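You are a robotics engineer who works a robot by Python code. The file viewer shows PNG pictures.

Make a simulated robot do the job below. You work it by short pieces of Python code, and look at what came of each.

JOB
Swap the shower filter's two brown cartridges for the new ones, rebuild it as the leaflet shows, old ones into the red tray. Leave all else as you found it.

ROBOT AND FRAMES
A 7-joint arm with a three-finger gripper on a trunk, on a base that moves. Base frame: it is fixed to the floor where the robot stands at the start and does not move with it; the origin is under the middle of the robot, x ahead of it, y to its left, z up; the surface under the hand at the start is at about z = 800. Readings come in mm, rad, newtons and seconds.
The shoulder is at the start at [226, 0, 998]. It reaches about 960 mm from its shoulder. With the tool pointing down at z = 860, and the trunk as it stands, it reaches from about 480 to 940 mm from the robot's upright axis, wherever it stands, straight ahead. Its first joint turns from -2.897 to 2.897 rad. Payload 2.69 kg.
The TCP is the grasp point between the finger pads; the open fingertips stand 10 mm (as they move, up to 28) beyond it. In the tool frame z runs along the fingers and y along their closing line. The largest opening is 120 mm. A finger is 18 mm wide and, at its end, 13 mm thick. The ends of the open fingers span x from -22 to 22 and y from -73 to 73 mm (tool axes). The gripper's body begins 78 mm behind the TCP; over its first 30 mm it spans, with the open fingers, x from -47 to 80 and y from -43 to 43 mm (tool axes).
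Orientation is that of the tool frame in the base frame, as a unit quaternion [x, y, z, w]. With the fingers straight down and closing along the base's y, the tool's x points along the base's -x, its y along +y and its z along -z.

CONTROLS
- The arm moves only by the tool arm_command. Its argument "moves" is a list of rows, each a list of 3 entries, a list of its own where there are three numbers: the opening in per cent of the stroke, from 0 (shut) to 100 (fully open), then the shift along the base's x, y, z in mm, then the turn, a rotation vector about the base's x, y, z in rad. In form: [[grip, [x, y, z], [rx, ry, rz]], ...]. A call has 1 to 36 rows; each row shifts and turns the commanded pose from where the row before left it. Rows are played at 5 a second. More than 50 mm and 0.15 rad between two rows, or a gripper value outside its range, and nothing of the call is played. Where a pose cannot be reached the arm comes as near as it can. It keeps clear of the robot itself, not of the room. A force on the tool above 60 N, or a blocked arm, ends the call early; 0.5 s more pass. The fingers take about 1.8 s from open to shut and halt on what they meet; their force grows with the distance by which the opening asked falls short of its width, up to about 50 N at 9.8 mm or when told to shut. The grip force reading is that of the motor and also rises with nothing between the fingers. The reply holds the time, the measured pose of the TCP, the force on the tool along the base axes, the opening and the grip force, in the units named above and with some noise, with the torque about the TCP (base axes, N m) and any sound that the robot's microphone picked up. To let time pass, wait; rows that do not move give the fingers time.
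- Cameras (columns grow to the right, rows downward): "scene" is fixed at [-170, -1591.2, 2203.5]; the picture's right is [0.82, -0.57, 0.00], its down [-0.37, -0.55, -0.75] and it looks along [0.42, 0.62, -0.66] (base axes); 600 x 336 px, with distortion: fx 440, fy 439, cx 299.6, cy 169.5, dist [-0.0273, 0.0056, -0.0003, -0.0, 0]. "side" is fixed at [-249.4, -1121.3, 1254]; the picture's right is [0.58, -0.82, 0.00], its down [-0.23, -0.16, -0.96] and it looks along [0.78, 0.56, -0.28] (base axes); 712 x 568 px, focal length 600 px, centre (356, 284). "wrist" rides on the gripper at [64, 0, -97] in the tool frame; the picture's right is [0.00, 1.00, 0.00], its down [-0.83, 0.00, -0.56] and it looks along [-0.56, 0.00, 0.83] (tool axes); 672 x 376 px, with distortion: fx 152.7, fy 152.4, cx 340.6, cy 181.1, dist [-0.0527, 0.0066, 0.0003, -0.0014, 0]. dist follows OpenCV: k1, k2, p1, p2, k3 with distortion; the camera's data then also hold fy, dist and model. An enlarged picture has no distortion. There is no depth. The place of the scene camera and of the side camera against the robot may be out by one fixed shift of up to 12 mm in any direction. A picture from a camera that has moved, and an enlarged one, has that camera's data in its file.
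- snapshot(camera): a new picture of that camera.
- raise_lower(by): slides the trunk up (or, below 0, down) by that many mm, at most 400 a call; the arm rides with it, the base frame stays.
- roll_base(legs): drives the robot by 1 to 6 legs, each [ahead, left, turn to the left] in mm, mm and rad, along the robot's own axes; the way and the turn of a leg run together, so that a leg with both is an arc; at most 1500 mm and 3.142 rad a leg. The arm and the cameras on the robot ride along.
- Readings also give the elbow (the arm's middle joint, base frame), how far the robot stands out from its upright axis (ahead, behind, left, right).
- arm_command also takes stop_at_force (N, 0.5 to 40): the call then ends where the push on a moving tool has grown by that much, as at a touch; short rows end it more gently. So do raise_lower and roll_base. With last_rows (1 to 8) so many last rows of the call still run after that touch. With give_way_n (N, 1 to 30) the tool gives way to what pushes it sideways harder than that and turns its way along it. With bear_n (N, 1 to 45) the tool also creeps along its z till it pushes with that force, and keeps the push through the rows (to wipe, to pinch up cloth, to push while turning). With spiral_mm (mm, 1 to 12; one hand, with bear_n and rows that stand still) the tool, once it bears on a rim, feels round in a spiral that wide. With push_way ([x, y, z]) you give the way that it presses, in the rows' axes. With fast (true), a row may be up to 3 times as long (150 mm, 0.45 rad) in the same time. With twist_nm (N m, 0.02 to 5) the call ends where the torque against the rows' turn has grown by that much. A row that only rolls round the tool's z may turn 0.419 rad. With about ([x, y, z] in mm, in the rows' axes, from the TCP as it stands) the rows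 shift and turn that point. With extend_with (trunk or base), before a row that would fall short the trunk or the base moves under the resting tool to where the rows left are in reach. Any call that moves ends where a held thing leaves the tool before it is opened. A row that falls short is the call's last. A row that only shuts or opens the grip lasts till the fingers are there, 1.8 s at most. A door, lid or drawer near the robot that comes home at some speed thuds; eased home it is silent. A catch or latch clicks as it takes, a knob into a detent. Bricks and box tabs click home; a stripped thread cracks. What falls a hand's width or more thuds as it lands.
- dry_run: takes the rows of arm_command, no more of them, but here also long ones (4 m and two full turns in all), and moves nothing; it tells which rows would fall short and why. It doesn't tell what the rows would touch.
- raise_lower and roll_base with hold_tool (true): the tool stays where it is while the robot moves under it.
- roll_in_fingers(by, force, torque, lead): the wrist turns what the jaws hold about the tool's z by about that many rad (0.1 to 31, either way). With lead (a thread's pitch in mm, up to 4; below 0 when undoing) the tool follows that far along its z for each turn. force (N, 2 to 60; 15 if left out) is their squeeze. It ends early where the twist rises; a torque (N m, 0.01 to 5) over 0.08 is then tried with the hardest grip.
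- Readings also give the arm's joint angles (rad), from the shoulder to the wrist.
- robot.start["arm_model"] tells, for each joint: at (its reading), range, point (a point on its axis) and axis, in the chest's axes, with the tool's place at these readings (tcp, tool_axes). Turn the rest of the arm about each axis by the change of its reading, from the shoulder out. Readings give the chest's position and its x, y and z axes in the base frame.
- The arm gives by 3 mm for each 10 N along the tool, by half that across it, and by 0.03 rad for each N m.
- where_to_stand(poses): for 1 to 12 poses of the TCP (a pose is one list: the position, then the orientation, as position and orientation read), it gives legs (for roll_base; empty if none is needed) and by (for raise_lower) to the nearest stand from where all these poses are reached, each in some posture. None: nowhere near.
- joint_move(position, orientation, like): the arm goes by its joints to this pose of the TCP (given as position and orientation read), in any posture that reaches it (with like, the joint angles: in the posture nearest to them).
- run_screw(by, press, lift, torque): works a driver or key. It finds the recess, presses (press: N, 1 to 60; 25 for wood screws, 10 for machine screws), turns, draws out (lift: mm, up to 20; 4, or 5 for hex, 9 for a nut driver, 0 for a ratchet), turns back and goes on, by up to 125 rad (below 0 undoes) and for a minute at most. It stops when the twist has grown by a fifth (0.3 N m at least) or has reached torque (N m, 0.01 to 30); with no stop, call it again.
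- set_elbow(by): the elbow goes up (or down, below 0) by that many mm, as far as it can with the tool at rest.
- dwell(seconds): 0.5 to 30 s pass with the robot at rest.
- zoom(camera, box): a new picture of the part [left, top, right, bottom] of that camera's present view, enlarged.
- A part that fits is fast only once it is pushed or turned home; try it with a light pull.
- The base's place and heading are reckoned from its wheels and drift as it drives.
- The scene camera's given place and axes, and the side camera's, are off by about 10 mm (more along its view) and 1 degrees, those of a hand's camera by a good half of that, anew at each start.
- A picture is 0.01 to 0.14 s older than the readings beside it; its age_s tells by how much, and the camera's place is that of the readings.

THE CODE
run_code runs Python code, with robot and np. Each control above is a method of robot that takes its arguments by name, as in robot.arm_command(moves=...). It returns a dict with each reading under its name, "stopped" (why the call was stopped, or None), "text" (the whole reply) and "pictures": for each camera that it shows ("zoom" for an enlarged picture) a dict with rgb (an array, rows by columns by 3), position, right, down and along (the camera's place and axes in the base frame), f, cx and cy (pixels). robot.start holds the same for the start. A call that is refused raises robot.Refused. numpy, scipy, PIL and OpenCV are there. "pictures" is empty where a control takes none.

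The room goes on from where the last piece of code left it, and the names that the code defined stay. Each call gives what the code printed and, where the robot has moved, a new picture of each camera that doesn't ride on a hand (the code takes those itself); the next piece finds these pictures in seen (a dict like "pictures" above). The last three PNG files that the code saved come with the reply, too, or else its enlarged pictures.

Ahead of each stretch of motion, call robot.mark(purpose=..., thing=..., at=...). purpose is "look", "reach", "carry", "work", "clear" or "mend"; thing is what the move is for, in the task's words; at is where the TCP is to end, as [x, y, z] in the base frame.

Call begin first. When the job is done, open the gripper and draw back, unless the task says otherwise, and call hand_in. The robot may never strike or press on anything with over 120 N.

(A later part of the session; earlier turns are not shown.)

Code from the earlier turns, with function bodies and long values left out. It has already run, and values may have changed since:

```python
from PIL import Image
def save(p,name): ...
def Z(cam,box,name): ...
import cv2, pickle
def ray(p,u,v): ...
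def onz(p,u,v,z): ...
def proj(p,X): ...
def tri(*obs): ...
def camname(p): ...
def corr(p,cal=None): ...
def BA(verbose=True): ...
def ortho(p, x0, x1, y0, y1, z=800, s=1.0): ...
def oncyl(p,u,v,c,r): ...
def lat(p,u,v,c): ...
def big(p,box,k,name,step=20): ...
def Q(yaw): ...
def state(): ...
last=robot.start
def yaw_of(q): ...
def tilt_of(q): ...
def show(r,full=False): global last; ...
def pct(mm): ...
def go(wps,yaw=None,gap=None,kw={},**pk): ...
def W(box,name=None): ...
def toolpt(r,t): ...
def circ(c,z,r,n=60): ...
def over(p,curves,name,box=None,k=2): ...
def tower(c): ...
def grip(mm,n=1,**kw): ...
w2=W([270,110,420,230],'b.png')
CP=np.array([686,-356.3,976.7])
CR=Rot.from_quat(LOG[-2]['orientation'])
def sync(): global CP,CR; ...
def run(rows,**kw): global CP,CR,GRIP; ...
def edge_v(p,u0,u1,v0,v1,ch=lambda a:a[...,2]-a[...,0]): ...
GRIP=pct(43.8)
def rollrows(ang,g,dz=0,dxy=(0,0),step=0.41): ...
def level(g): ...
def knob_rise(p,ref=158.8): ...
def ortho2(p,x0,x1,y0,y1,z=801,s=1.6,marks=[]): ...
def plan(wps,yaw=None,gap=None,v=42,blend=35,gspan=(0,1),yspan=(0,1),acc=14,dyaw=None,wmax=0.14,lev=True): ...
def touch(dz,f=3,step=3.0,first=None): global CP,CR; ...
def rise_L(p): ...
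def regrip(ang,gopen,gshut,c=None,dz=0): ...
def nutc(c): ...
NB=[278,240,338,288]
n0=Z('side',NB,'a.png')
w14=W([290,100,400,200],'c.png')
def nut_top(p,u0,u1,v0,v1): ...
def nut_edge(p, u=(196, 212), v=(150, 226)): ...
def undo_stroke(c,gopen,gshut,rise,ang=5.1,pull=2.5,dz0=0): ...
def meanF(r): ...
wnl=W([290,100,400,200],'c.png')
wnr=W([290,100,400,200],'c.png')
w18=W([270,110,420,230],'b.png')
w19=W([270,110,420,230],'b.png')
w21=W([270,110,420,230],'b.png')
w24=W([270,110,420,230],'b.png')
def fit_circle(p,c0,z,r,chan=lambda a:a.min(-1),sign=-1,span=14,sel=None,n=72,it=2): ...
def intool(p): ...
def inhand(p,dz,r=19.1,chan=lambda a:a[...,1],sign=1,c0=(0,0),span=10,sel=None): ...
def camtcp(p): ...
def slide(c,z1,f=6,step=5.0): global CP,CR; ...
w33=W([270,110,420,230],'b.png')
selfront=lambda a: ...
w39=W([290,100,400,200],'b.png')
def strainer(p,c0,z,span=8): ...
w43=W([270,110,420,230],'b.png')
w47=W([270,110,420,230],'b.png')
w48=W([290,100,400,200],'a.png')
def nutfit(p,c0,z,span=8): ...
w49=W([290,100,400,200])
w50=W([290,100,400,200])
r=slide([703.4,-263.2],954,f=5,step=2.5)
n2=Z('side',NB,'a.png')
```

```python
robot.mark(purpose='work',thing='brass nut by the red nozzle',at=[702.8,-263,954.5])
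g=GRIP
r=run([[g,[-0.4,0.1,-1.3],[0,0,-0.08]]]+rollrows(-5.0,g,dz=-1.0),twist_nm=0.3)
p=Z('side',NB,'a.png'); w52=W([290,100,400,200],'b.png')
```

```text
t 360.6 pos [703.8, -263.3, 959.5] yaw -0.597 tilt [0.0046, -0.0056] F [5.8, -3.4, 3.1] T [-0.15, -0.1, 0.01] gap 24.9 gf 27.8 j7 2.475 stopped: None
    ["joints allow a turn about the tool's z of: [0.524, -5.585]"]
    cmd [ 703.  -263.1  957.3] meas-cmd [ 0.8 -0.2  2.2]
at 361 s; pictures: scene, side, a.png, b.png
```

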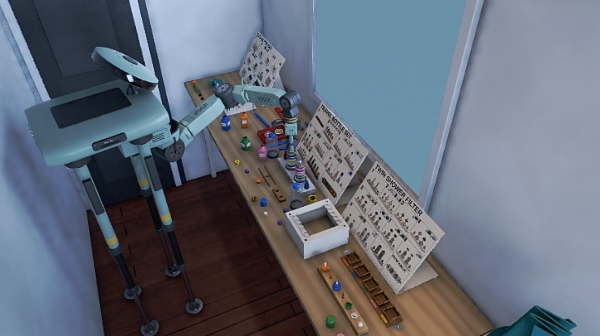

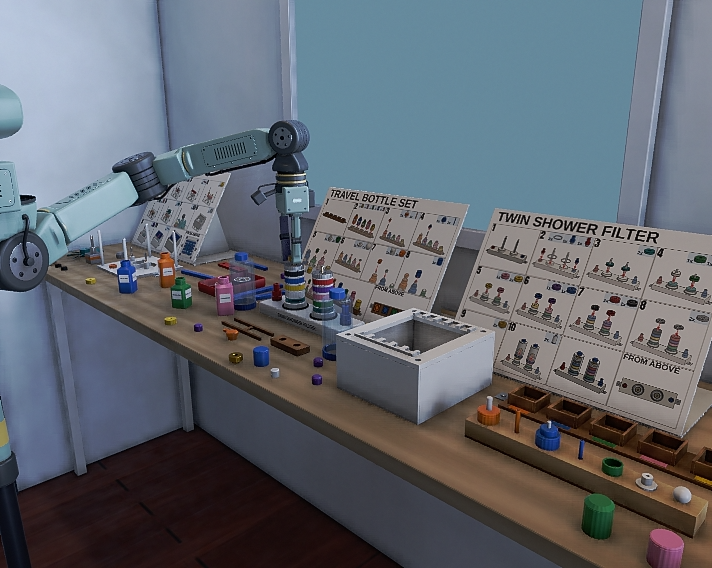

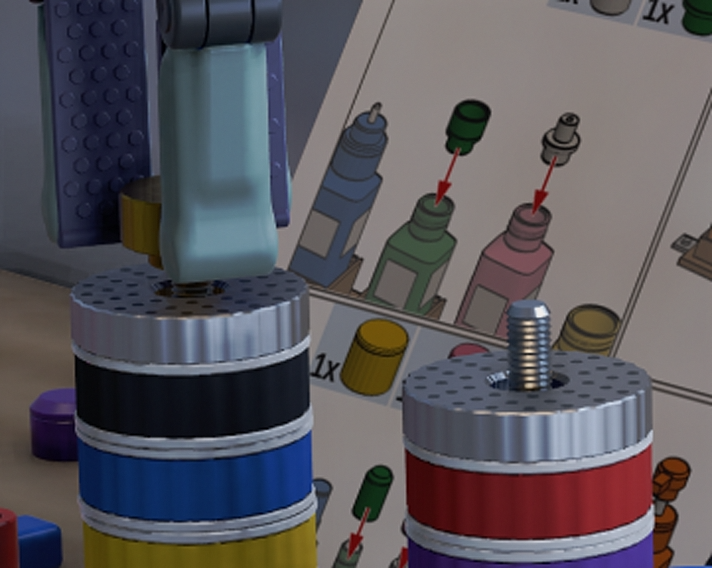

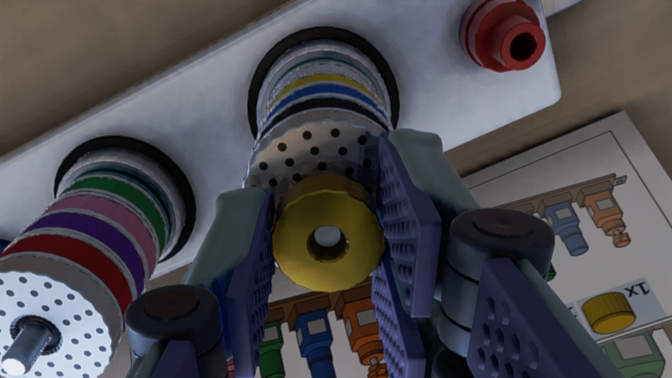

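```python
def tighten(c,gopen,gshut,drop,zs,edge,twist=0.3,ang=5.1,n=6):
    tot=0
    for k in range(n):
        regrip(ang,gopen,gshut,c,dz=zs(k)-CP[2])
        e=edge(); print('>> before stroke',k,'edge',e)
        y0=yaw_of(last['orientation'])
        r=run(rollrows(-ang,pct(gshut),dz=-drop),twist_nm=twist)
        if r['stopped']:
            print('>> stopped after',(y0-yaw_of(last['orientation']))%(2*np.pi)); break
        yield e
def eL():
    global pz
    pz=robot.zoom(camera='side',box=NB)['pictures']['zoom']; return nut_edge(pz,v=(150,232))
prev=197.2
for e in tighten([702.9,-263.0],34,16,1.1,lambda k:958.5-1.0*k,eL,n=5):
    if e<prev+2: print('not sinking'); break
    prev=e
Z('side',NB,'a.png')
```

```text
t 365.8 pos [703.0, -263.3, 958.3] yaw -1.782 tilt [0.0069, -0.0021] F [4.3, -1.2, 0.1] T [-0.03, -0.07, 0.04] gap 24.9 gf 40.1 j7 -2.588 stopped: None
    ["joints allow a turn about the tool's z of: [5.585, -0.524]"]
    cmd [ 702.9 -263.   958.5] meas-cmd [ 0.1 -0.3 -0.2]
>> before stroke 0 edge 202.7
t 369.0 pos [703.2, -263.2, 957.2] yaw -0.605 tilt [0.002, -0.0069] F [2.7, -0.9, 0.2] T [0.0, -0.04, 0.04] gap 24.9 gf 39.0 j7 2.482 stopped: None
    ["joints allow a turn about the tool's z of: [0.524, -5.585]"]
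    cmd [ 702.9 -263.   957.4] meas-cmd [ 0.3 -0.2 -0.2]
t 373.8 pos [702.8, -260.9, 958.2] yaw -1.781 tilt [0.0013, -0.0016] F [2.9, -1.3, -1.3] T [0.03, -0.05, 0.03] gap 25.3 gf 40.2 j7 -2.569 stopped: None
    ["joints allow a turn about the tool's z of: [5.585, -0.524]"]
    cmd [ 702.9 -263.   957.5] meas-cmd [-0.1  2.1  0.7]
>> before stroke 1 edge 208.3
t 377.6 pos [703.3, -263.6, 955.7] yaw -0.603 tilt [-0.0012, -0.0038] F [-0.7, 0.4, -0.2] T [0.02, 0.01, -0.06] gap 25.3 gf 39.8 j7 2.475 stopped: None
    ["joints allow a turn about the tool's z of: [0.524, -5.585]"]
    cmd [ 702.9 -263.   956.4] meas-cmd [ 0.4 -0.6 -0.7]
t 382.4 pos [703.4, -262.9, 957.4] yaw -1.783 tilt [0.0013, -0.0016] F [2.9, -0.3, 0.2] T [0.0, -0.04, 0.03] gap 25.3 gf 40.5 j7 -2.578 stopped: None
    ["joints allow a turn about the tool's z of: [5.585, -0.524]"]
    cmd [ 702.9 -263.   956.5] meas-cmd [0.5 0.1 0.9]
>> before stroke 2 edge 213.2
t 385.7 pos [702.7, -262.8, 956.6] yaw -0.603 tilt [0.0007, -0.0044] F [3.1, -1.5, 0.0] T [-0.03, 0.05, 0.0] gap 25.3 gf 40.3 j7 2.47 stopped: None
    ["joints allow a turn about the tool's z of: [0.524, -5.585]"]
    cmd [ 702.9 -263.   955.4] meas-cmd [-0.2  0.2  1.2]
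t 390.4 pos [702.5, -262.5, 956.8] yaw -1.783 tilt [0.0025, -0.0031] F [3.5, -1.9, -0.7] T [-0.02, -0.03, -0.05] gap 24.5 gf 40.6 j7 -2.588 stopped: None
    ["joints allow a turn about the tool's z of: [5.585, -0.524]"]
    cmd [ 702.9 -263.   955.5] meas-cmd [-0.4  0.5  1.3]
>> before stroke 3 edge 218.9
t 393.8 pos [701.6, -263.5, 954.9] yaw -0.390 tilt [-0.0004, -0.002] F [-0.2, 0.4, -0.2] T [0.1, -0.03, -0.11] gap 24.5 gf 39.5 j7 2.262 stopped: stopped in row 14: the torque grew by the amount asked; the commanded pose is now the measured one
    ["joints allow a turn about the tool's z of: [0.698, -5.411]", 'stopped in row 14: the torque grew by the amount asked; the commanded pose is now the measured one']
    cmd [ 701.6 -263.5  954.9] meas-cmd [0. 0. 0.]
>> stopped after 4.890302595553141
at 394 s; pictures: scene, side, a.png
```

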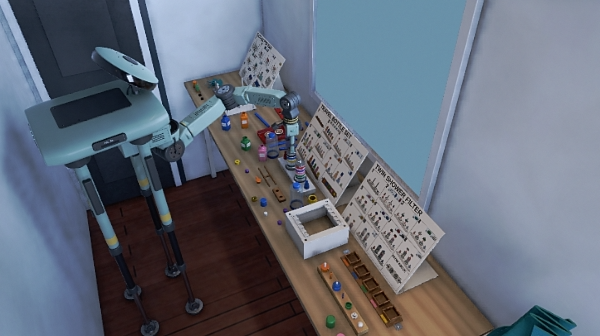

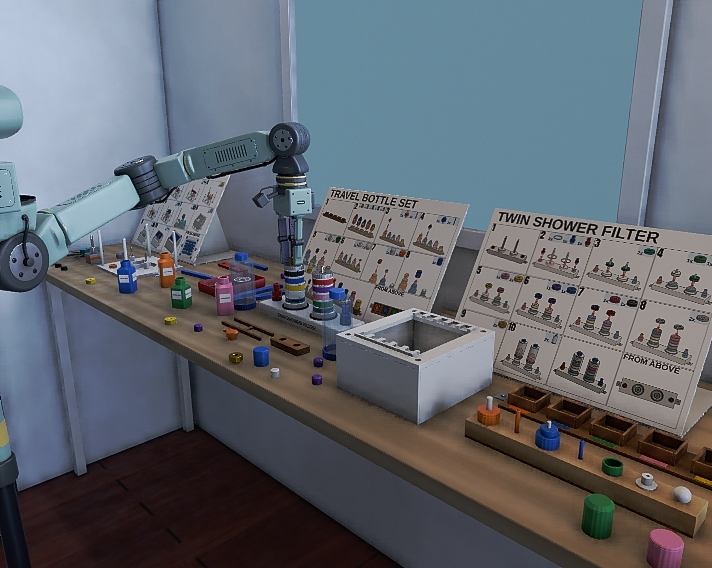

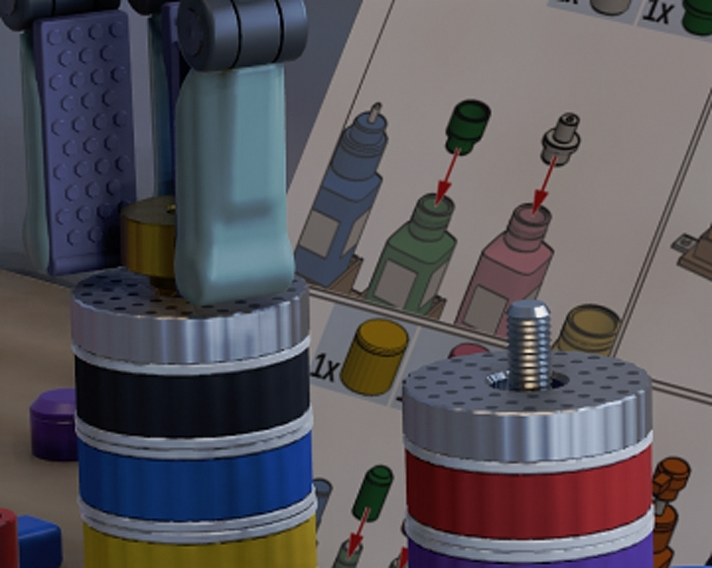

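```python
g=GRIP; y0=yaw_of(last['orientation'])
r=run([[g,[0,0,0],[0,0,-0.03]]]*12,twist_nm=0.42)
print('turned',y0-yaw_of(r['orientation']))
w53=W([290,100,400,200],'a.png')
```

```text
t 395.9 pos [701.3, -263.4, 954.6] yaw -0.483 tilt [-0.0034, 0.0029] F [-0.1, 0.1, -0.7] T [0.03, -0.01, -0.03] gap 25.4 gf 39.6 j7 2.353 stopped: stopped in row 5: the torque grew by the amount asked; the commanded pose is now the measured one
    ["joints allow a turn about the tool's z of: [0.524, -5.411]", 'stopped in row 5: the torque grew by the amount asked; the commanded pose is now the measured one']
    cmd [ 701.3 -263.4  954.6] meas-cmd [0. 0. 0.]
turned 0.09220631828302417
at 396 s; pictures: scene, side, a.png
```

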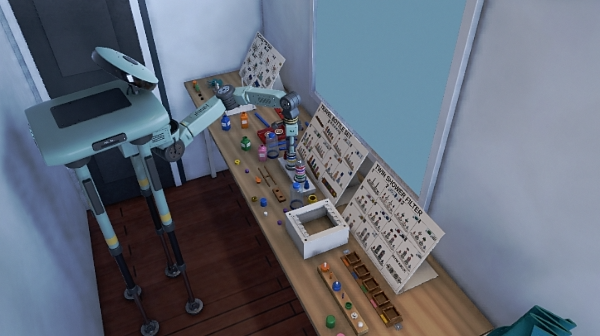

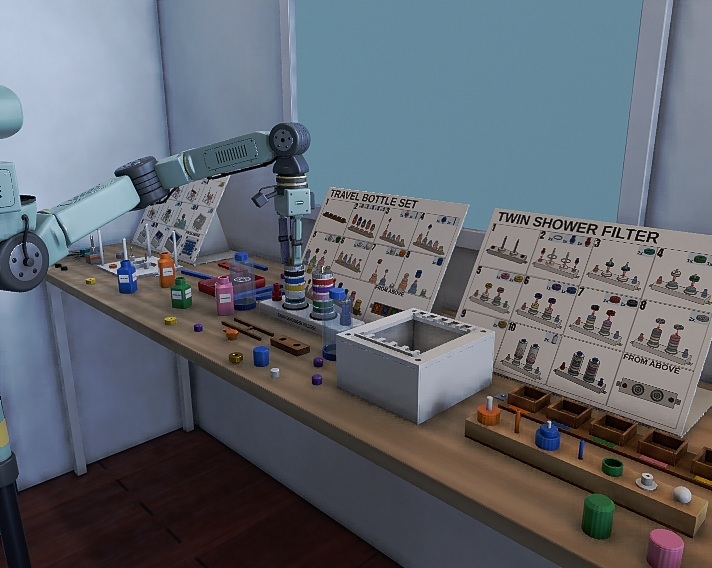

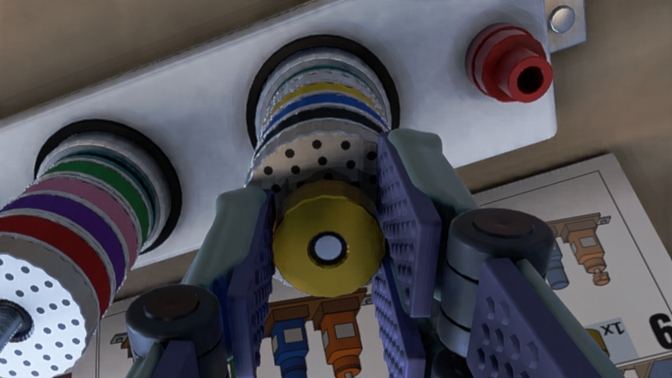

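```python
robot.mark(purpose='clear',thing='brass nut by the red nozzle',at=[702,-263,990])
grip(38)
robot.mark(purpose='reach',thing='brass nut by the blue nozzle',at=[455,-335,830])
y=yaw_of(CR.as_quat())
r=go([[702,-263.2,998],[495,-326,965],[455,-335,905],[455,-335,858]],dyaw=1.411-y,yspan=(0.08,0.87),blend=[22,70,30],wmax=0.148,acc=15)
w54=W([290,100,400,200],'a.png')
over(w54,[circ([455,-335.5],814.5,13),circ([455,-335.5],814.5,4.7)],'a.png')
over(wnr,[circ([455,-335.5],814.5,13),circ([455,-335.5],814.5,4.7)],'b.png')
n3=Z('side',NB,'c.png'); print(nut_edge(n3,v=(150,232)),camtcp(w54),camtcp(wnr))
```

```text
t 397.1 pos [702.3, -262.8, 953.8] yaw -0.483 tilt [-0.0034, 0.0029] F [0.5, 0.2, -0.2] T [-0.03, -0.02, -0.03] gap 37.6 gf 0.1 j7 2.353 stopped: None
    ['mean force: [-0.28, 0.16, -0.13]', "joints allow a turn about the tool's z of: [0.524, -5.411]"]
    cmd [ 701.3 -263.4  954.6] meas-cmd [ 1.   0.6 -0.8]
t 401.4 pos [456.5, -335.1, 857.6] yaw 1.412 tilt [0.0043, 0.0011] F [0.6, 0.1, 0.9] T [0.0, 0.02, -0.01] gap 37.6 gf 0.1 j7 -0.264 stopped: None
    ["joints allow a turn about the tool's z of: [3.316, -2.793]"]
    cmd [ 455. -335.  858.] meas-cmd [ 1.5 -0.1 -0.4]
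224.0 [ 457.3 -334.8  856. ] [ 454.8 -334.4  831.5]
at 401 s; pictures: scene, side, a.png, b.png, c.png
```

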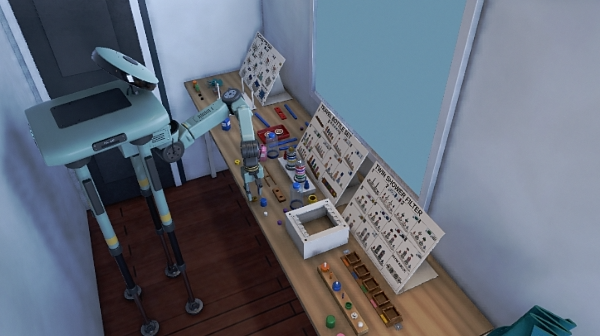

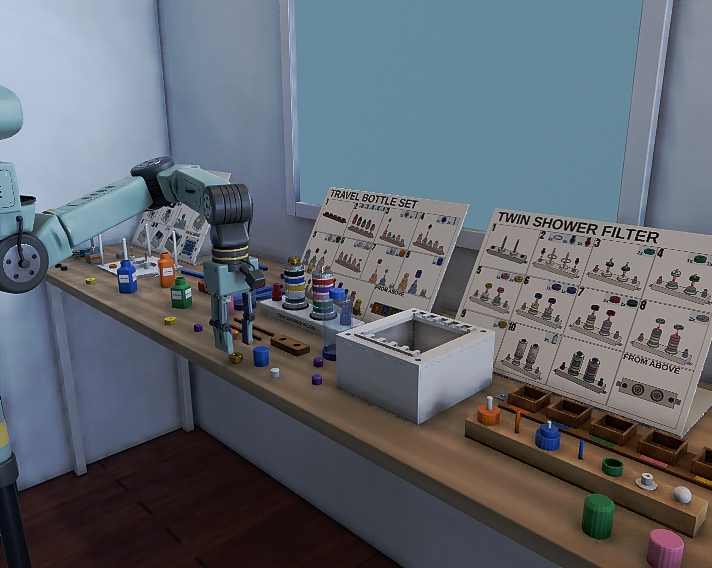

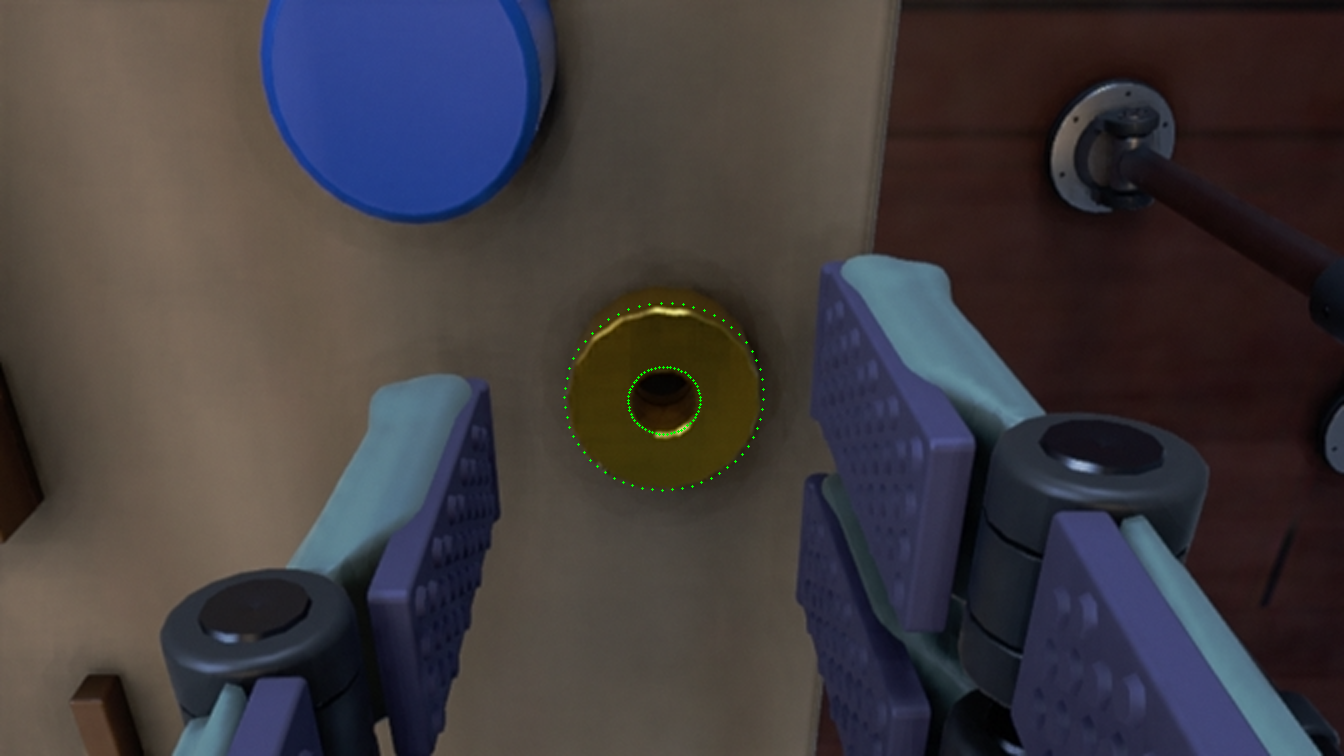

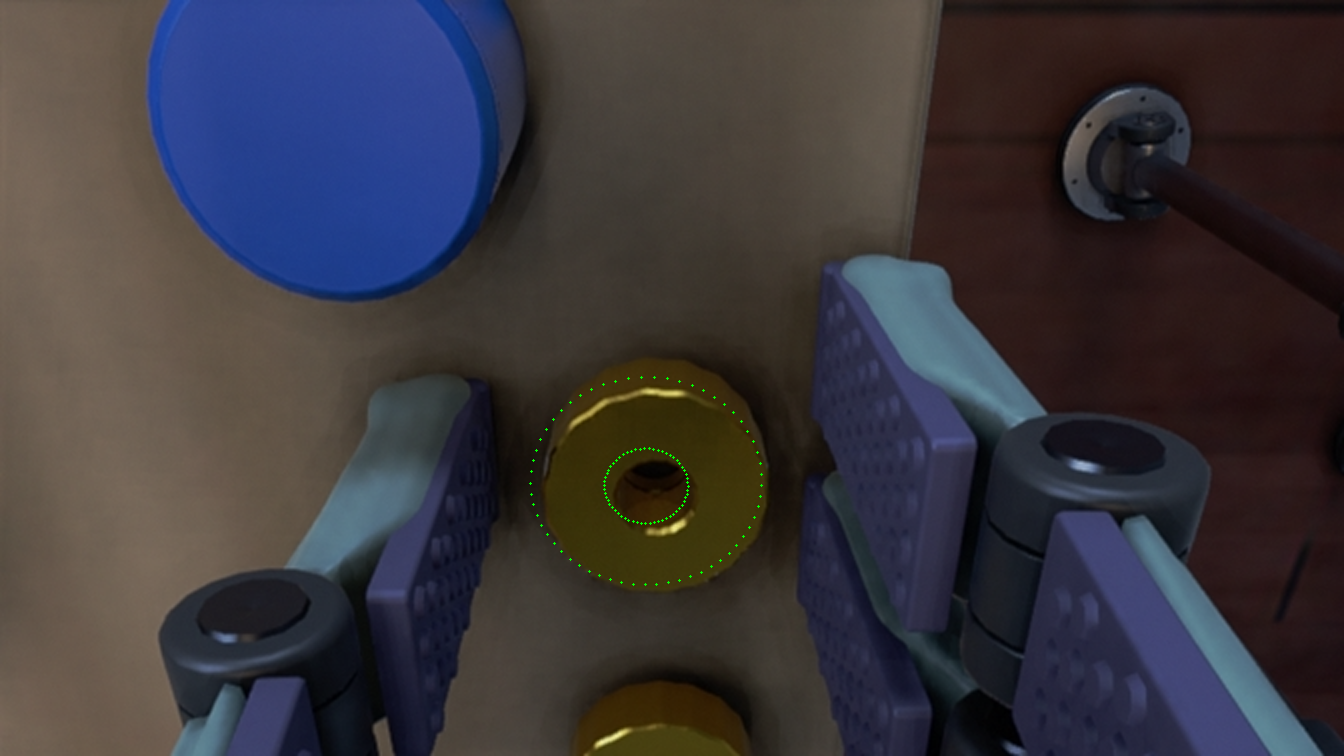

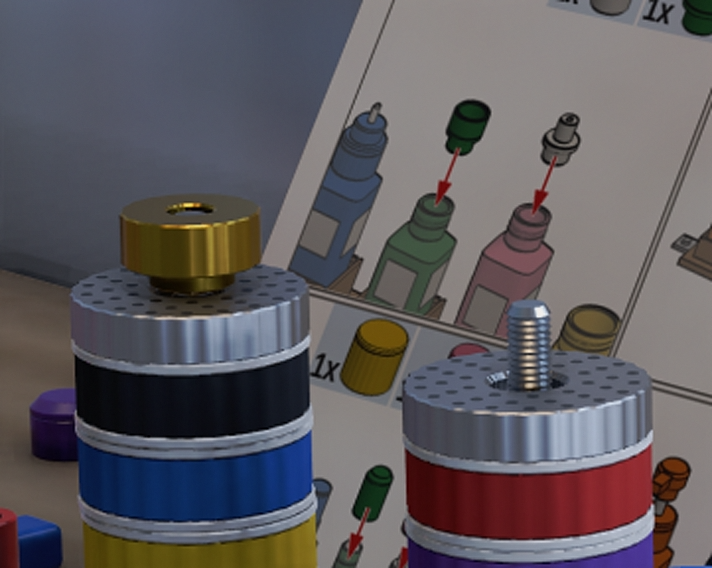

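```python
r=go([[454.3,-335.1,830.2]])
r=run([[pct(17),[0,0,0],[0,0,0]],[pct(17),[0,0,0],[0,0,0]]])
assert 24<r['finger_gap']<27
w55=W([290,100,400,200])
robot.mark(purpose='carry',thing='brass nut by the blue nozzle',at=[687,-356,959.5])
r=go([[454.3,-335.1,905],[550,-344,1000],[687.2,-356,1000],[687.2,-356,974]],dyaw=2.99,yspan=(0.03,0.97),blend=[35,50,22],wmax=0.148,acc=18)
w56=W([290,100,400,200]); s39=Z('side',[298,237,348,287],'b.png')
Image.fromarray(cv2.resize(np.hstack([p['rgb'][0:376,200:460] for p in (w50,w55,w56)]),None,fx=1.8,fy=1.8,interpolation=cv2.INTER_CUBIC)).save('a.png')
print(camtcp(w56))
```

```text
t 402.4 pos [454.9, -334.2, 828.4] yaw 1.411 tilt [0.0043, 0.0011] F [0.5, -0.8, 0.2] T [0.03, -0.02, 0.03] gap 37.6 gf 0.1 j7 -0.276 stopped: None
    ["joints allow a turn about the tool's z of: [3.316, -2.793]"]
    cmd [ 454.3 -335.1  830.2] meas-cmd [ 0.6  0.9 -1.8]
t 403.6 pos [454.9, -334.1, 828.3] yaw 1.411 tilt [0.0043, 0.0011] F [0.7, -0.4, 0.5] T [-0.01, -0.01, 0.03] gap 25.3 gf 28.7 j7 -0.278 stopped: None
    ['mean force: [0.06, 0.02, -0.16]', "joints allow a turn about the tool's z of: [3.316, -2.793]"]
    cmd [ 454.3 -335.1  830.2] meas-cmd [ 0.6  1.  -1.9]
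t 408.7 pos [688.3, -355.3, 973.5] yaw -1.877 tilt [-0.0028, 0.0004] F [0.8, -0.1, -0.8] T [-0.01, 0.0, 0.01] gap 25.3 gf 28.7 j7 -2.531 stopped: None
    ["joints allow a turn about the tool's z of: [5.585, -0.524]"]
    cmd [ 687.2 -356.   974. ] meas-cmd [ 1.1  0.7 -0.5]
[ 688.3 -356.   972.3]
at 409 s; pictures: scene, side, b.png, a.png
```

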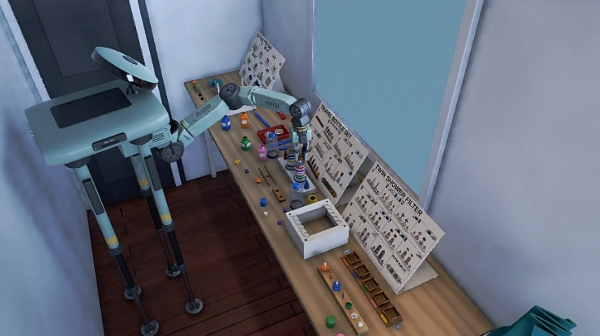

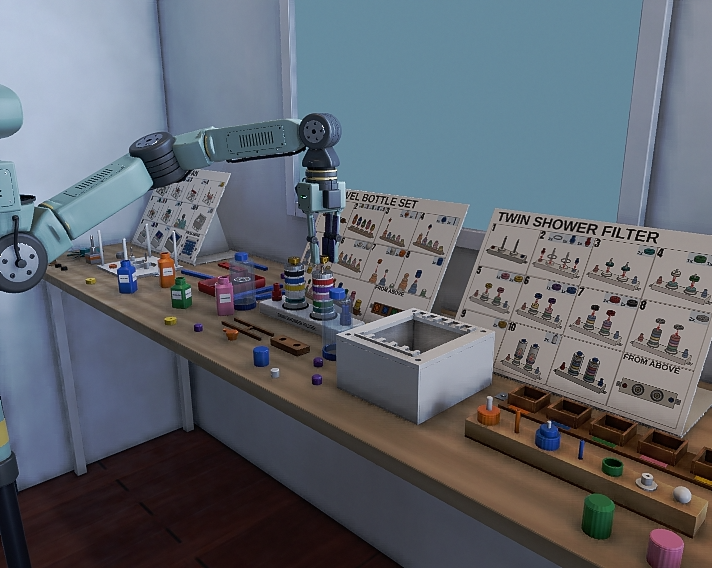

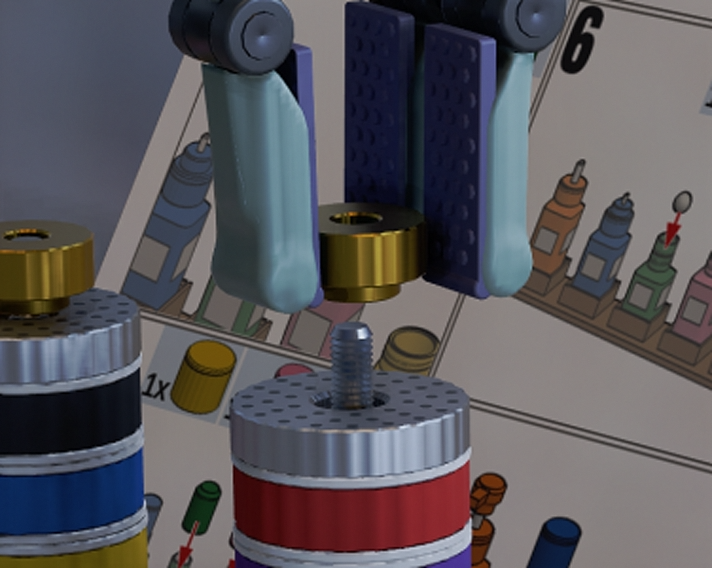

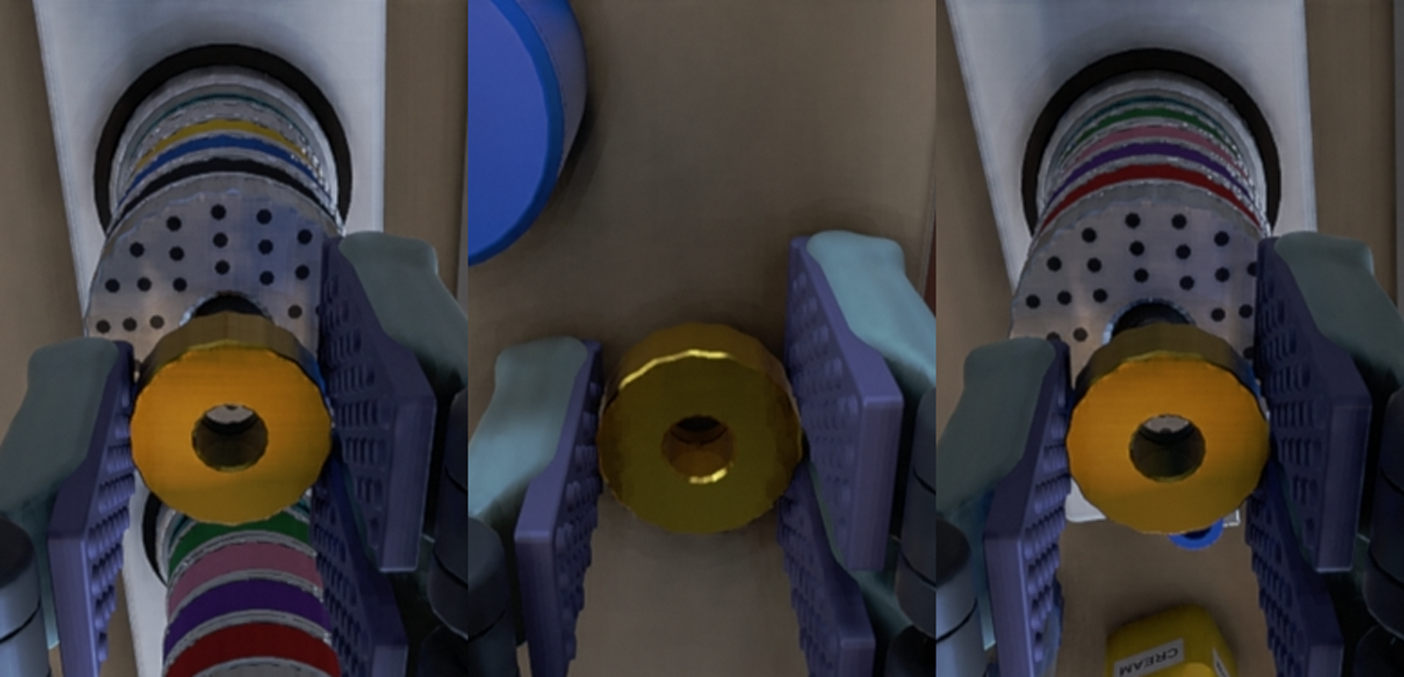

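```python
def eR():
    global pz
    pz=robot.zoom(camera='side',box=NB)['pictures']['zoom']; return nut_edge(pz,u=(530,545),v=(240,325))
r=slide([686.6,-355.3],954,f=5,step=2.5)
e=eR(); print('edge',e); save(pz,'a.png')
assert r['stopped'] and 283<e<291
robot.mark(purpose='work',thing='brass nut by the blue nozzle',at=[687,-356,954.5])
g=GRIP
r=run([[g,[0.2,-0.3,-1.3],[0,0,-0.08]]]+rollrows(-5.05,g,dz=-1.0),twist_nm=0.3)
assert not r['stopped']
prev=e
for e in tighten([687.0,-355.9],34,16,1.1,lambda k:958.5-1.0*k,eR,n=3,ang=5.12):
    if e<prev+2: print('not sinking'); break
    prev=e
```

```text
t 411.0 pos [686.6, -354.5, 959.3] yaw -1.882 tilt [-0.0056, 0.0009] F [-3.9, 1.5, -0.2] T [-0.02, 0.0, 0.01] gap 25.3 gf 29.1 j7 -2.541 stopped: stopped in row 9: the force on the tool changed by as much as was asked; the commanded pose now lies on the row's line, as far along as the tool got
    ["joints allow a turn about the tool's z of: [5.585, -0.524]", "stopped in row 9: the force on the tool changed by as much as was asked; the commanded pose now lies on the row's line, as far along as the tool got"]
    cmd [ 686.6 -354.5  959.3] meas-cmd [0. 0. 0.]
edge 286.8
t 414.3 pos [686.5, -354.4, 958.4] yaw -0.726 tilt [-0.0021, -0.0056] F [-4.3, -1.7, 2.8] T [0.02, 0.01, 0.03] gap 25.3 gf 28.8 j7 2.531 stopped: None
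    ["joints allow a turn about the tool's z of: [0.349, -5.585]"]
    cmd [ 686.8 -355.6  957. ] meas-cmd [-0.3  1.2  1.4]
t 419.8 pos [688.0, -355.1, 957.8] yaw -1.892 tilt [-0.0049, -0.0035] F [-3.1, 1.0, -1.4] T [-0.01, -0.07, 0.02] gap 25.3 gf 40.4 j7 -2.525 stopped: None
    ["joints allow a turn about the tool's z of: [5.585, -0.524]"]
    cmd [ 687.  -355.9  958.5] meas-cmd [ 1.   0.8 -0.7]
>> before stroke 0 edge 292.8
t 422.9 pos [687.3, -356.1, 957.3] yaw -0.732 tilt [-0.0052, -0.0023] F [-3.9, -1.0, 0.0] T [0.0, 0.1, 0.0] gap 25.3 gf 39.1 j7 2.539 stopped: None
    ["joints allow a turn about the tool's z of: [0.349, -5.585]"]
    cmd [ 687.  -355.9  957.4] meas-cmd [ 0.3 -0.2 -0.1]
t 427.7 pos [687.7, -354.3, 956.5] yaw -1.892 tilt [-0.004, 0.0021] F [-2.8, 2.0, -0.2] T [0.02, 0.02, 0.01] gap 24.6 gf 39.6 j7 -2.517 stopped: None
    ["joints allow a turn about the tool's z of: [5.585, -0.524]"]
    cmd [ 687.  -355.9  957.5] meas-cmd [ 0.7  1.6 -1. ]
>> before stroke 1 edge 298.5
t 430.9 pos [687.2, -355.6, 956.0] yaw -0.730 tilt [-0.0077, -0.0035] F [-3.1, 0.6, -0.5] T [0.08, 0.08, 0.05] gap 24.6 gf 38.9 j7 2.538 stopped: None
    ["joints allow a turn about the tool's z of: [0.349, -5.585]"]
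    cmd [ 687.  -355.9  956.4] meas-cmd [ 0.2  0.3 -0.4]
t 435.7 pos [687.6, -355.2, 955.8] yaw -1.892 tilt [-0.0044, -0.0007] F [-3.5, 0.9, 0.2] T [0.04, 0.03, -0.03] gap 24.6 gf 36.2 j7 -2.536 stopped: None
    ["joints allow a turn about the tool's z of: [5.585, -0.524]"]
    cmd [ 687.  -355.9  956.5] meas-cmd [ 0.6  0.7 -0.7]
>> before stroke 2 edge 303.6
t 439.0 pos [686.7, -356.3, 955.3] yaw -0.735 tilt [-0.0059, -0.0042] F [-5.9, -2.9, 0.3] T [0.11, 0.07, 0.03] gap 24.6 gf 35.4 j7 2.539 stopped: None
    ["joints allow a turn about the tool's z of: [0.349, -5.585]"]
    cmd [ 687.  -355.9  955.4] meas-cmd [-0.3 -0.4 -0.1]
at 439 s; pictures: scene, side, a.png
```

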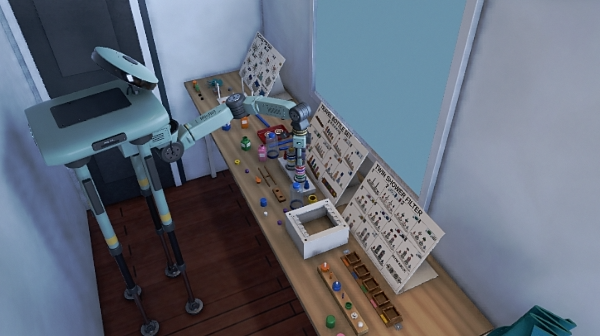

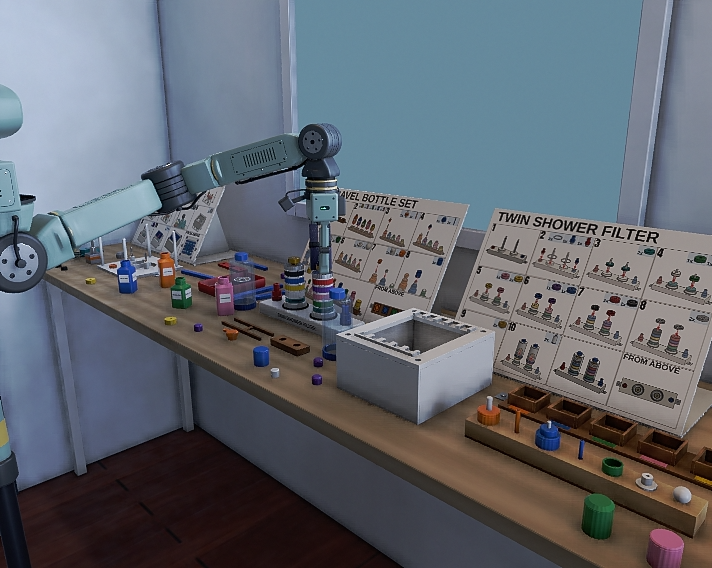

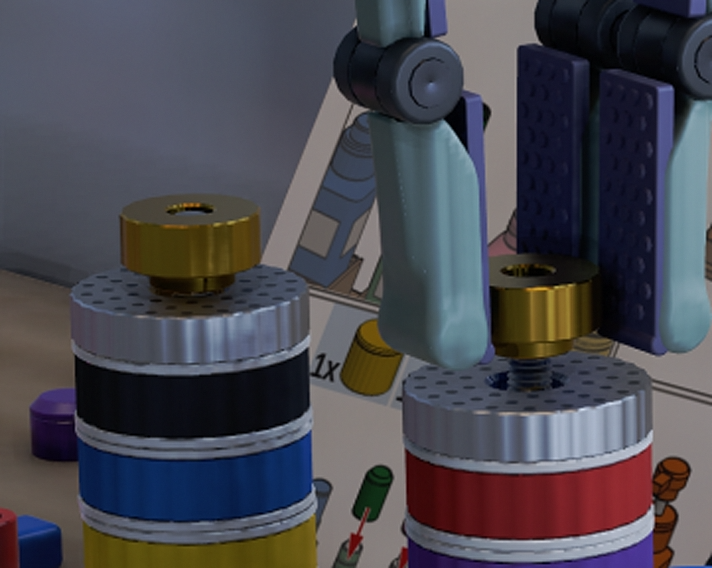

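```python
regrip(5.12,34,16,[686.3,-355.9],dz=955.5-CP[2]); print('edge',eR())
g=GRIP; y0=yaw_of(last['orientation'])
r=run(rollrows(-4.55,g,dz=-0.9)+[[g,[0,0,0],[0,0,-0.1]]]+[[g,[0,0,0],[0,0,-0.05]]]*12,twist_nm=0.33)
print('turned',(y0-yaw_of(r['orientation']))%(2*np.pi))
w57=W([290,100,400,200],'a.png')
```

```text
t 444.1 pos [686.9, -355.1, 953.9] yaw -1.887 tilt [-0.0004, -0.0028] F [-1.5, 0.5, 0.2] T [0.07, 0.03, 0.05] gap 25.4 gf 40.2 j7 -2.531 stopped: None
    ["joints allow a turn about the tool's z of: [5.585, -0.524]"]
    cmd [ 686.3 -355.9  955.5] meas-cmd [ 0.6  0.8 -1.6]
edge 309.8
t 450.2 pos [687.3, -356.1, 953.4] yaw -0.584 tilt [-0.0036, -0.0052] F [-0.1, -0.7, -0.3] T [0.0, 0.0, -0.16] gap 24.8 gf 39.2 j7 2.389 stopped: stopped in row 21: the torque grew by the amount asked; the commanded pose is now the measured one
    ["joints allow a turn about the tool's z of: [0.524, -5.411]", 'stopped in row 21: the torque grew by the amount asked; the commanded pose is now the measured one']
    cmd [ 687.3 -356.1  953.4] meas-cmd [0. 0. 0.]
turned 4.97986697075576
at 450 s; pictures: scene, side, a.png
```

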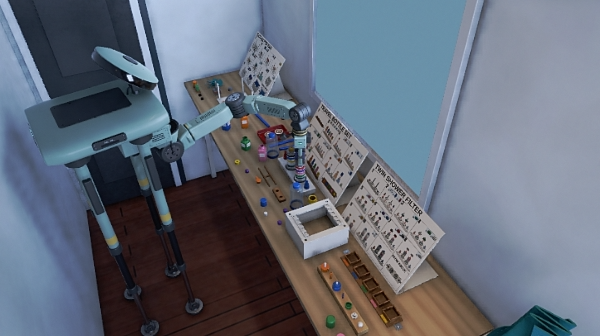

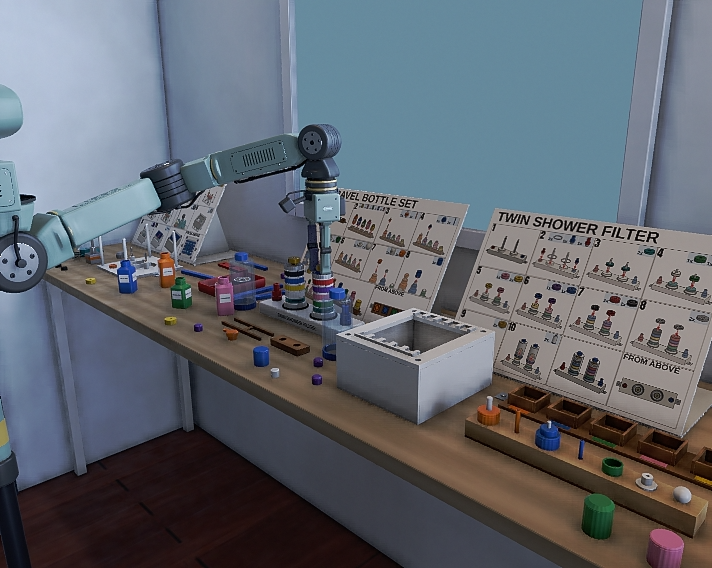

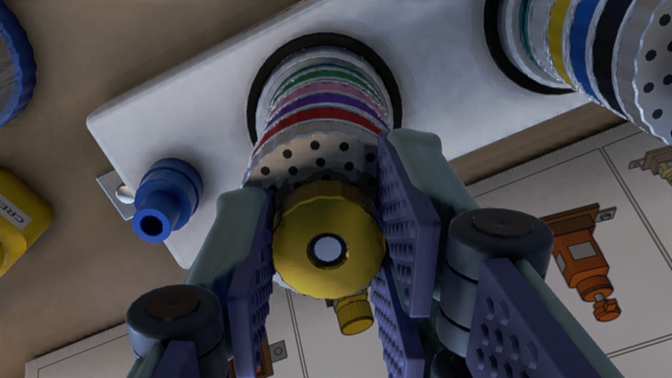

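```python
robot.mark(purpose='clear',thing='brass nut by the blue nozzle',at=[687,-356,985])
grip(40)
robot.mark(purpose='reach',thing='housing by the blue nozzle',at=[587.5,-468.3,947])
y=yaw_of(CR.as_quat())
r=go([[687,-356,998],[587.5,-468.3,998],[587.5,-468.3,966]],gap=44,dyaw=1.2-y,yspan=(0.03,1),blend=[24,26],wmax=0.148,acc=20)
w58=W([270,90,450,190],'a.png')
def house(c,z0): return [circ(c,z0+129.8,14),circ(c,z0+128.6,15),circ(c,z0+116.7,28),circ(c,z0,30)]
over(w58,house([587.5,-468.3],801),'a.png')
n4=Z('side',NB,'b.png'); print(nut_edge(n4,u=(530,545),v=(240,325)),nut_edge(n0,u=(530,545),v=(240,325)),camtcp(w58))
```

```text
t 451.0 pos [687.3, -356.1, 953.4] yaw -0.584 tilt [-0.0036, -0.0052] F [0.4, -0.1, -0.1] T [-0.02, -0.03, 0.0] gap 40.6 gf 0.1 j7 2.389 stopped: None
    ['mean force: [-0.02, -0.21, -0.15]', "joints allow a turn about the tool's z of: [0.524, -5.411]"]
    cmd [ 687.3 -356.1  953.4] meas-cmd [0. 0. 0.]
t 454.6 pos [586.3, -468.5, 965.2] yaw 1.204 tilt [0.0044, 0.0006] F [-0.2, -0.3, 0.0] T [-0.02, 0.01, 0.0] gap 44.6 gf 0.1 j7 0.41 stopped: None
    ["joints allow a turn about the tool's z of: [2.618, -3.491]"]
    cmd [ 587.5 -468.3  966. ] meas-cmd [-1.2 -0.2 -0.8]
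243.8 314.8 [ 587.7 -467.7  964.6]
at 455 s; pictures: scene, side, a.png, b.png
```

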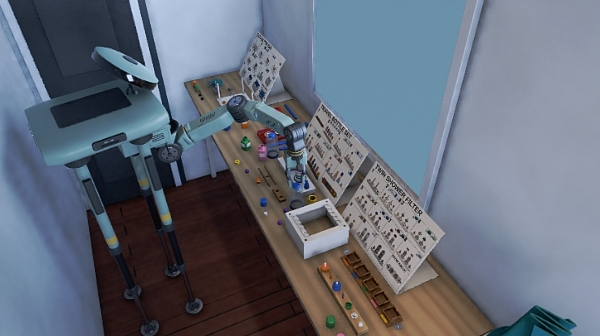

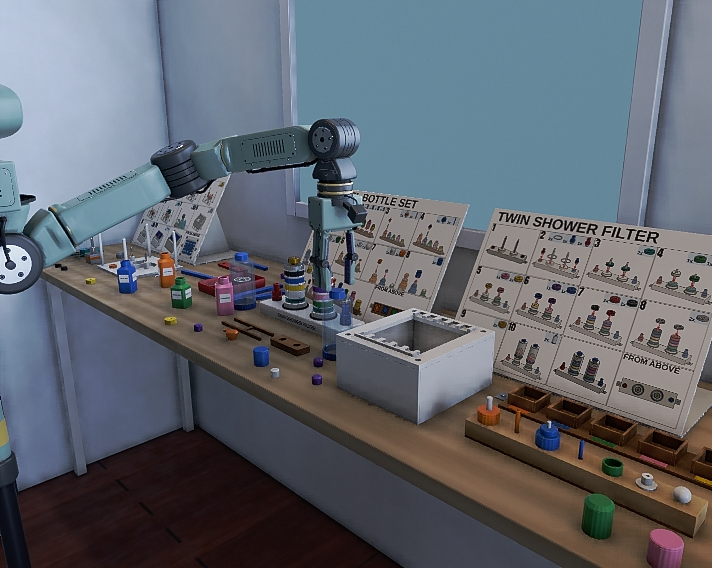

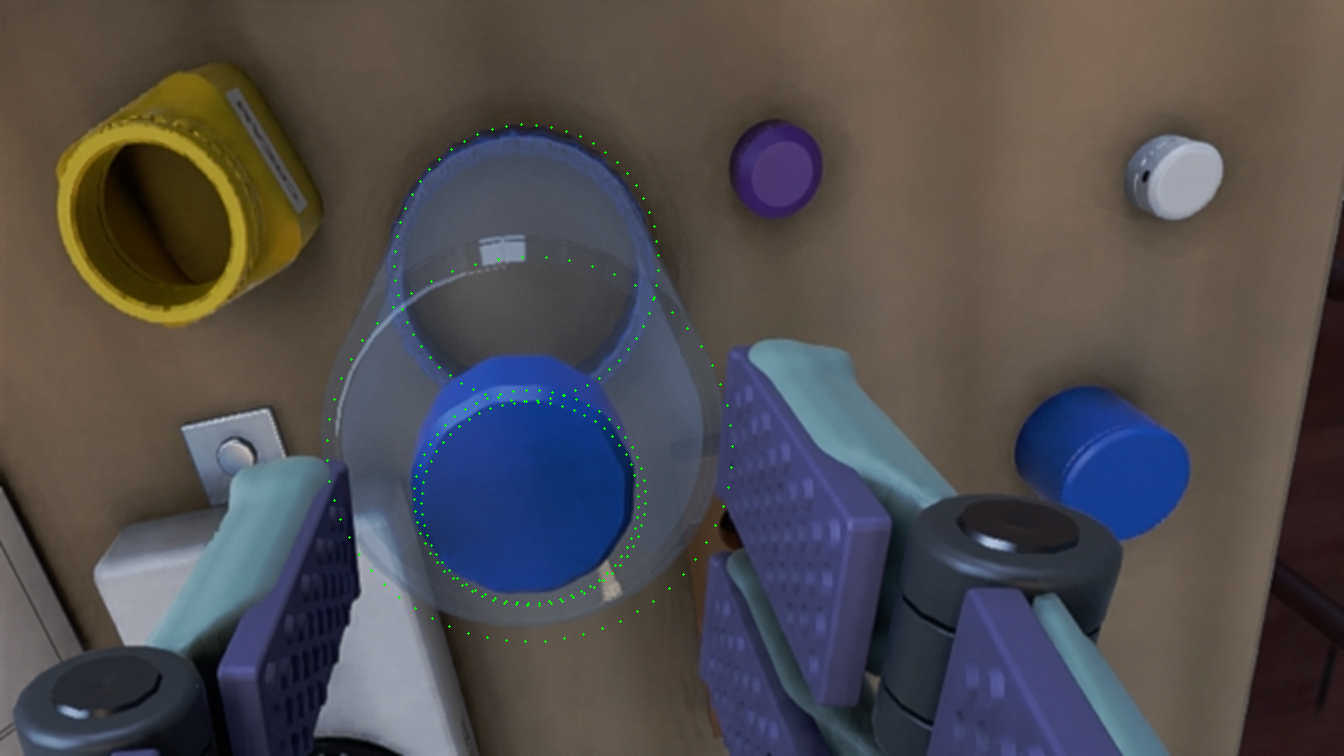

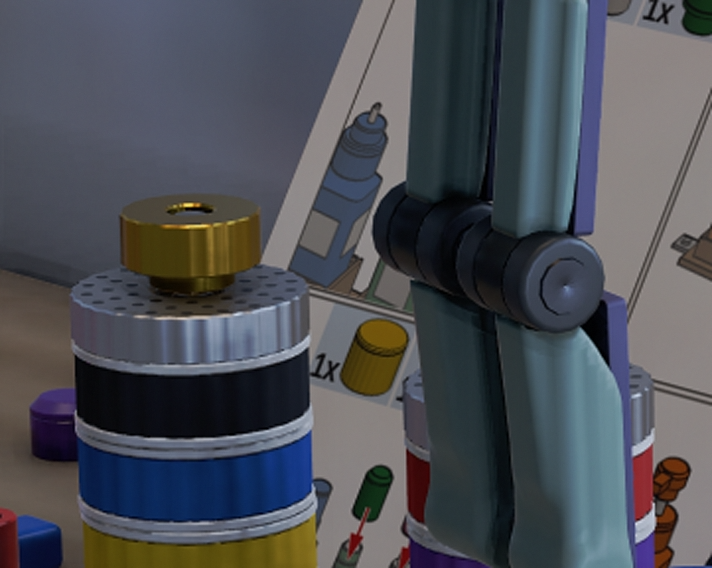

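```python
r=go([[589.0,-469.0,947.3]])
w59=W([270,110,420,230])
r=run([[pct(20),[0,0,0],[0,0,0]],[pct(20),[0,0,0],[0,0,0]]])
assert 28<r['finger_gap']<31
zgR=r['position'][2]
w60=W([270,110,420,230])
robot.mark(purpose='carry',thing='housing by the blue nozzle',at=[686.5,-356,986])
r=go([[589,-469,1118],[686.7,-355.9,1118],[686.7,-355.9,1092]],dyaw=3.2,yspan=(0.03,0.97),blend=[55,20],wmax=0.148,acc=18)
w61=W([270,110,420,230]); s40=Z('side',[275,200,375,300],'b.png')
Image.fromarray(cv2.resize(np.hstack([p['rgb'][0:300,200:460] for p in (w2,w60,w61)]),None,fx=1.8,fy=1.8,interpolation=cv2.INTER_CUBIC)).save('a.png')
print(camtcp(w61))
```

```text
t 455.7 pos [589.3, -469.8, 947.2] yaw 1.204 tilt [0.0044, 0.0006] F [0.6, 0.2, 0.0] T [0.0, -0.01, 0.0] gap 44.6 gf 0.0 j7 0.405 stopped: None
    ["joints allow a turn about the tool's z of: [2.618, -3.491]"]
    cmd [ 589.  -469.   947.3] meas-cmd [ 0.3 -0.8 -0.1]
t 457.2 pos [589.3, -469.6, 947.1] yaw 1.204 tilt [0.0016, 0.0011] F [-0.1, 1.0, 0.9] T [-0.01, -0.01, 0.0] gap 29.4 gf 39.7 j7 0.405 stopped: None
    ['mean force: [-0.19, -0.01, 0.12]', "joints allow a turn about the tool's z of: [2.618, -3.491]"]
    cmd [ 589.  -469.   947.3] meas-cmd [ 0.3 -0.6 -0.2]
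t 462.8 pos [687.7, -354.9, 1091.8] yaw -1.882 tilt [0.0012, -0.0016] F [-0.2, -0.6, -1.0] T [-0.01, -0.01, -0.03] gap 29.4 gf 40.6 j7 -2.414 stopped: None
    ["joints allow a turn about the tool's z of: [5.411, -0.524]"]
    cmd [ 686.7 -355.9 1092. ] meas-cmd [ 1.   1.  -0.2]
[ 687.  -355.2 1091.9]
at 463 s; pictures: scene, side, b.png, a.png
```

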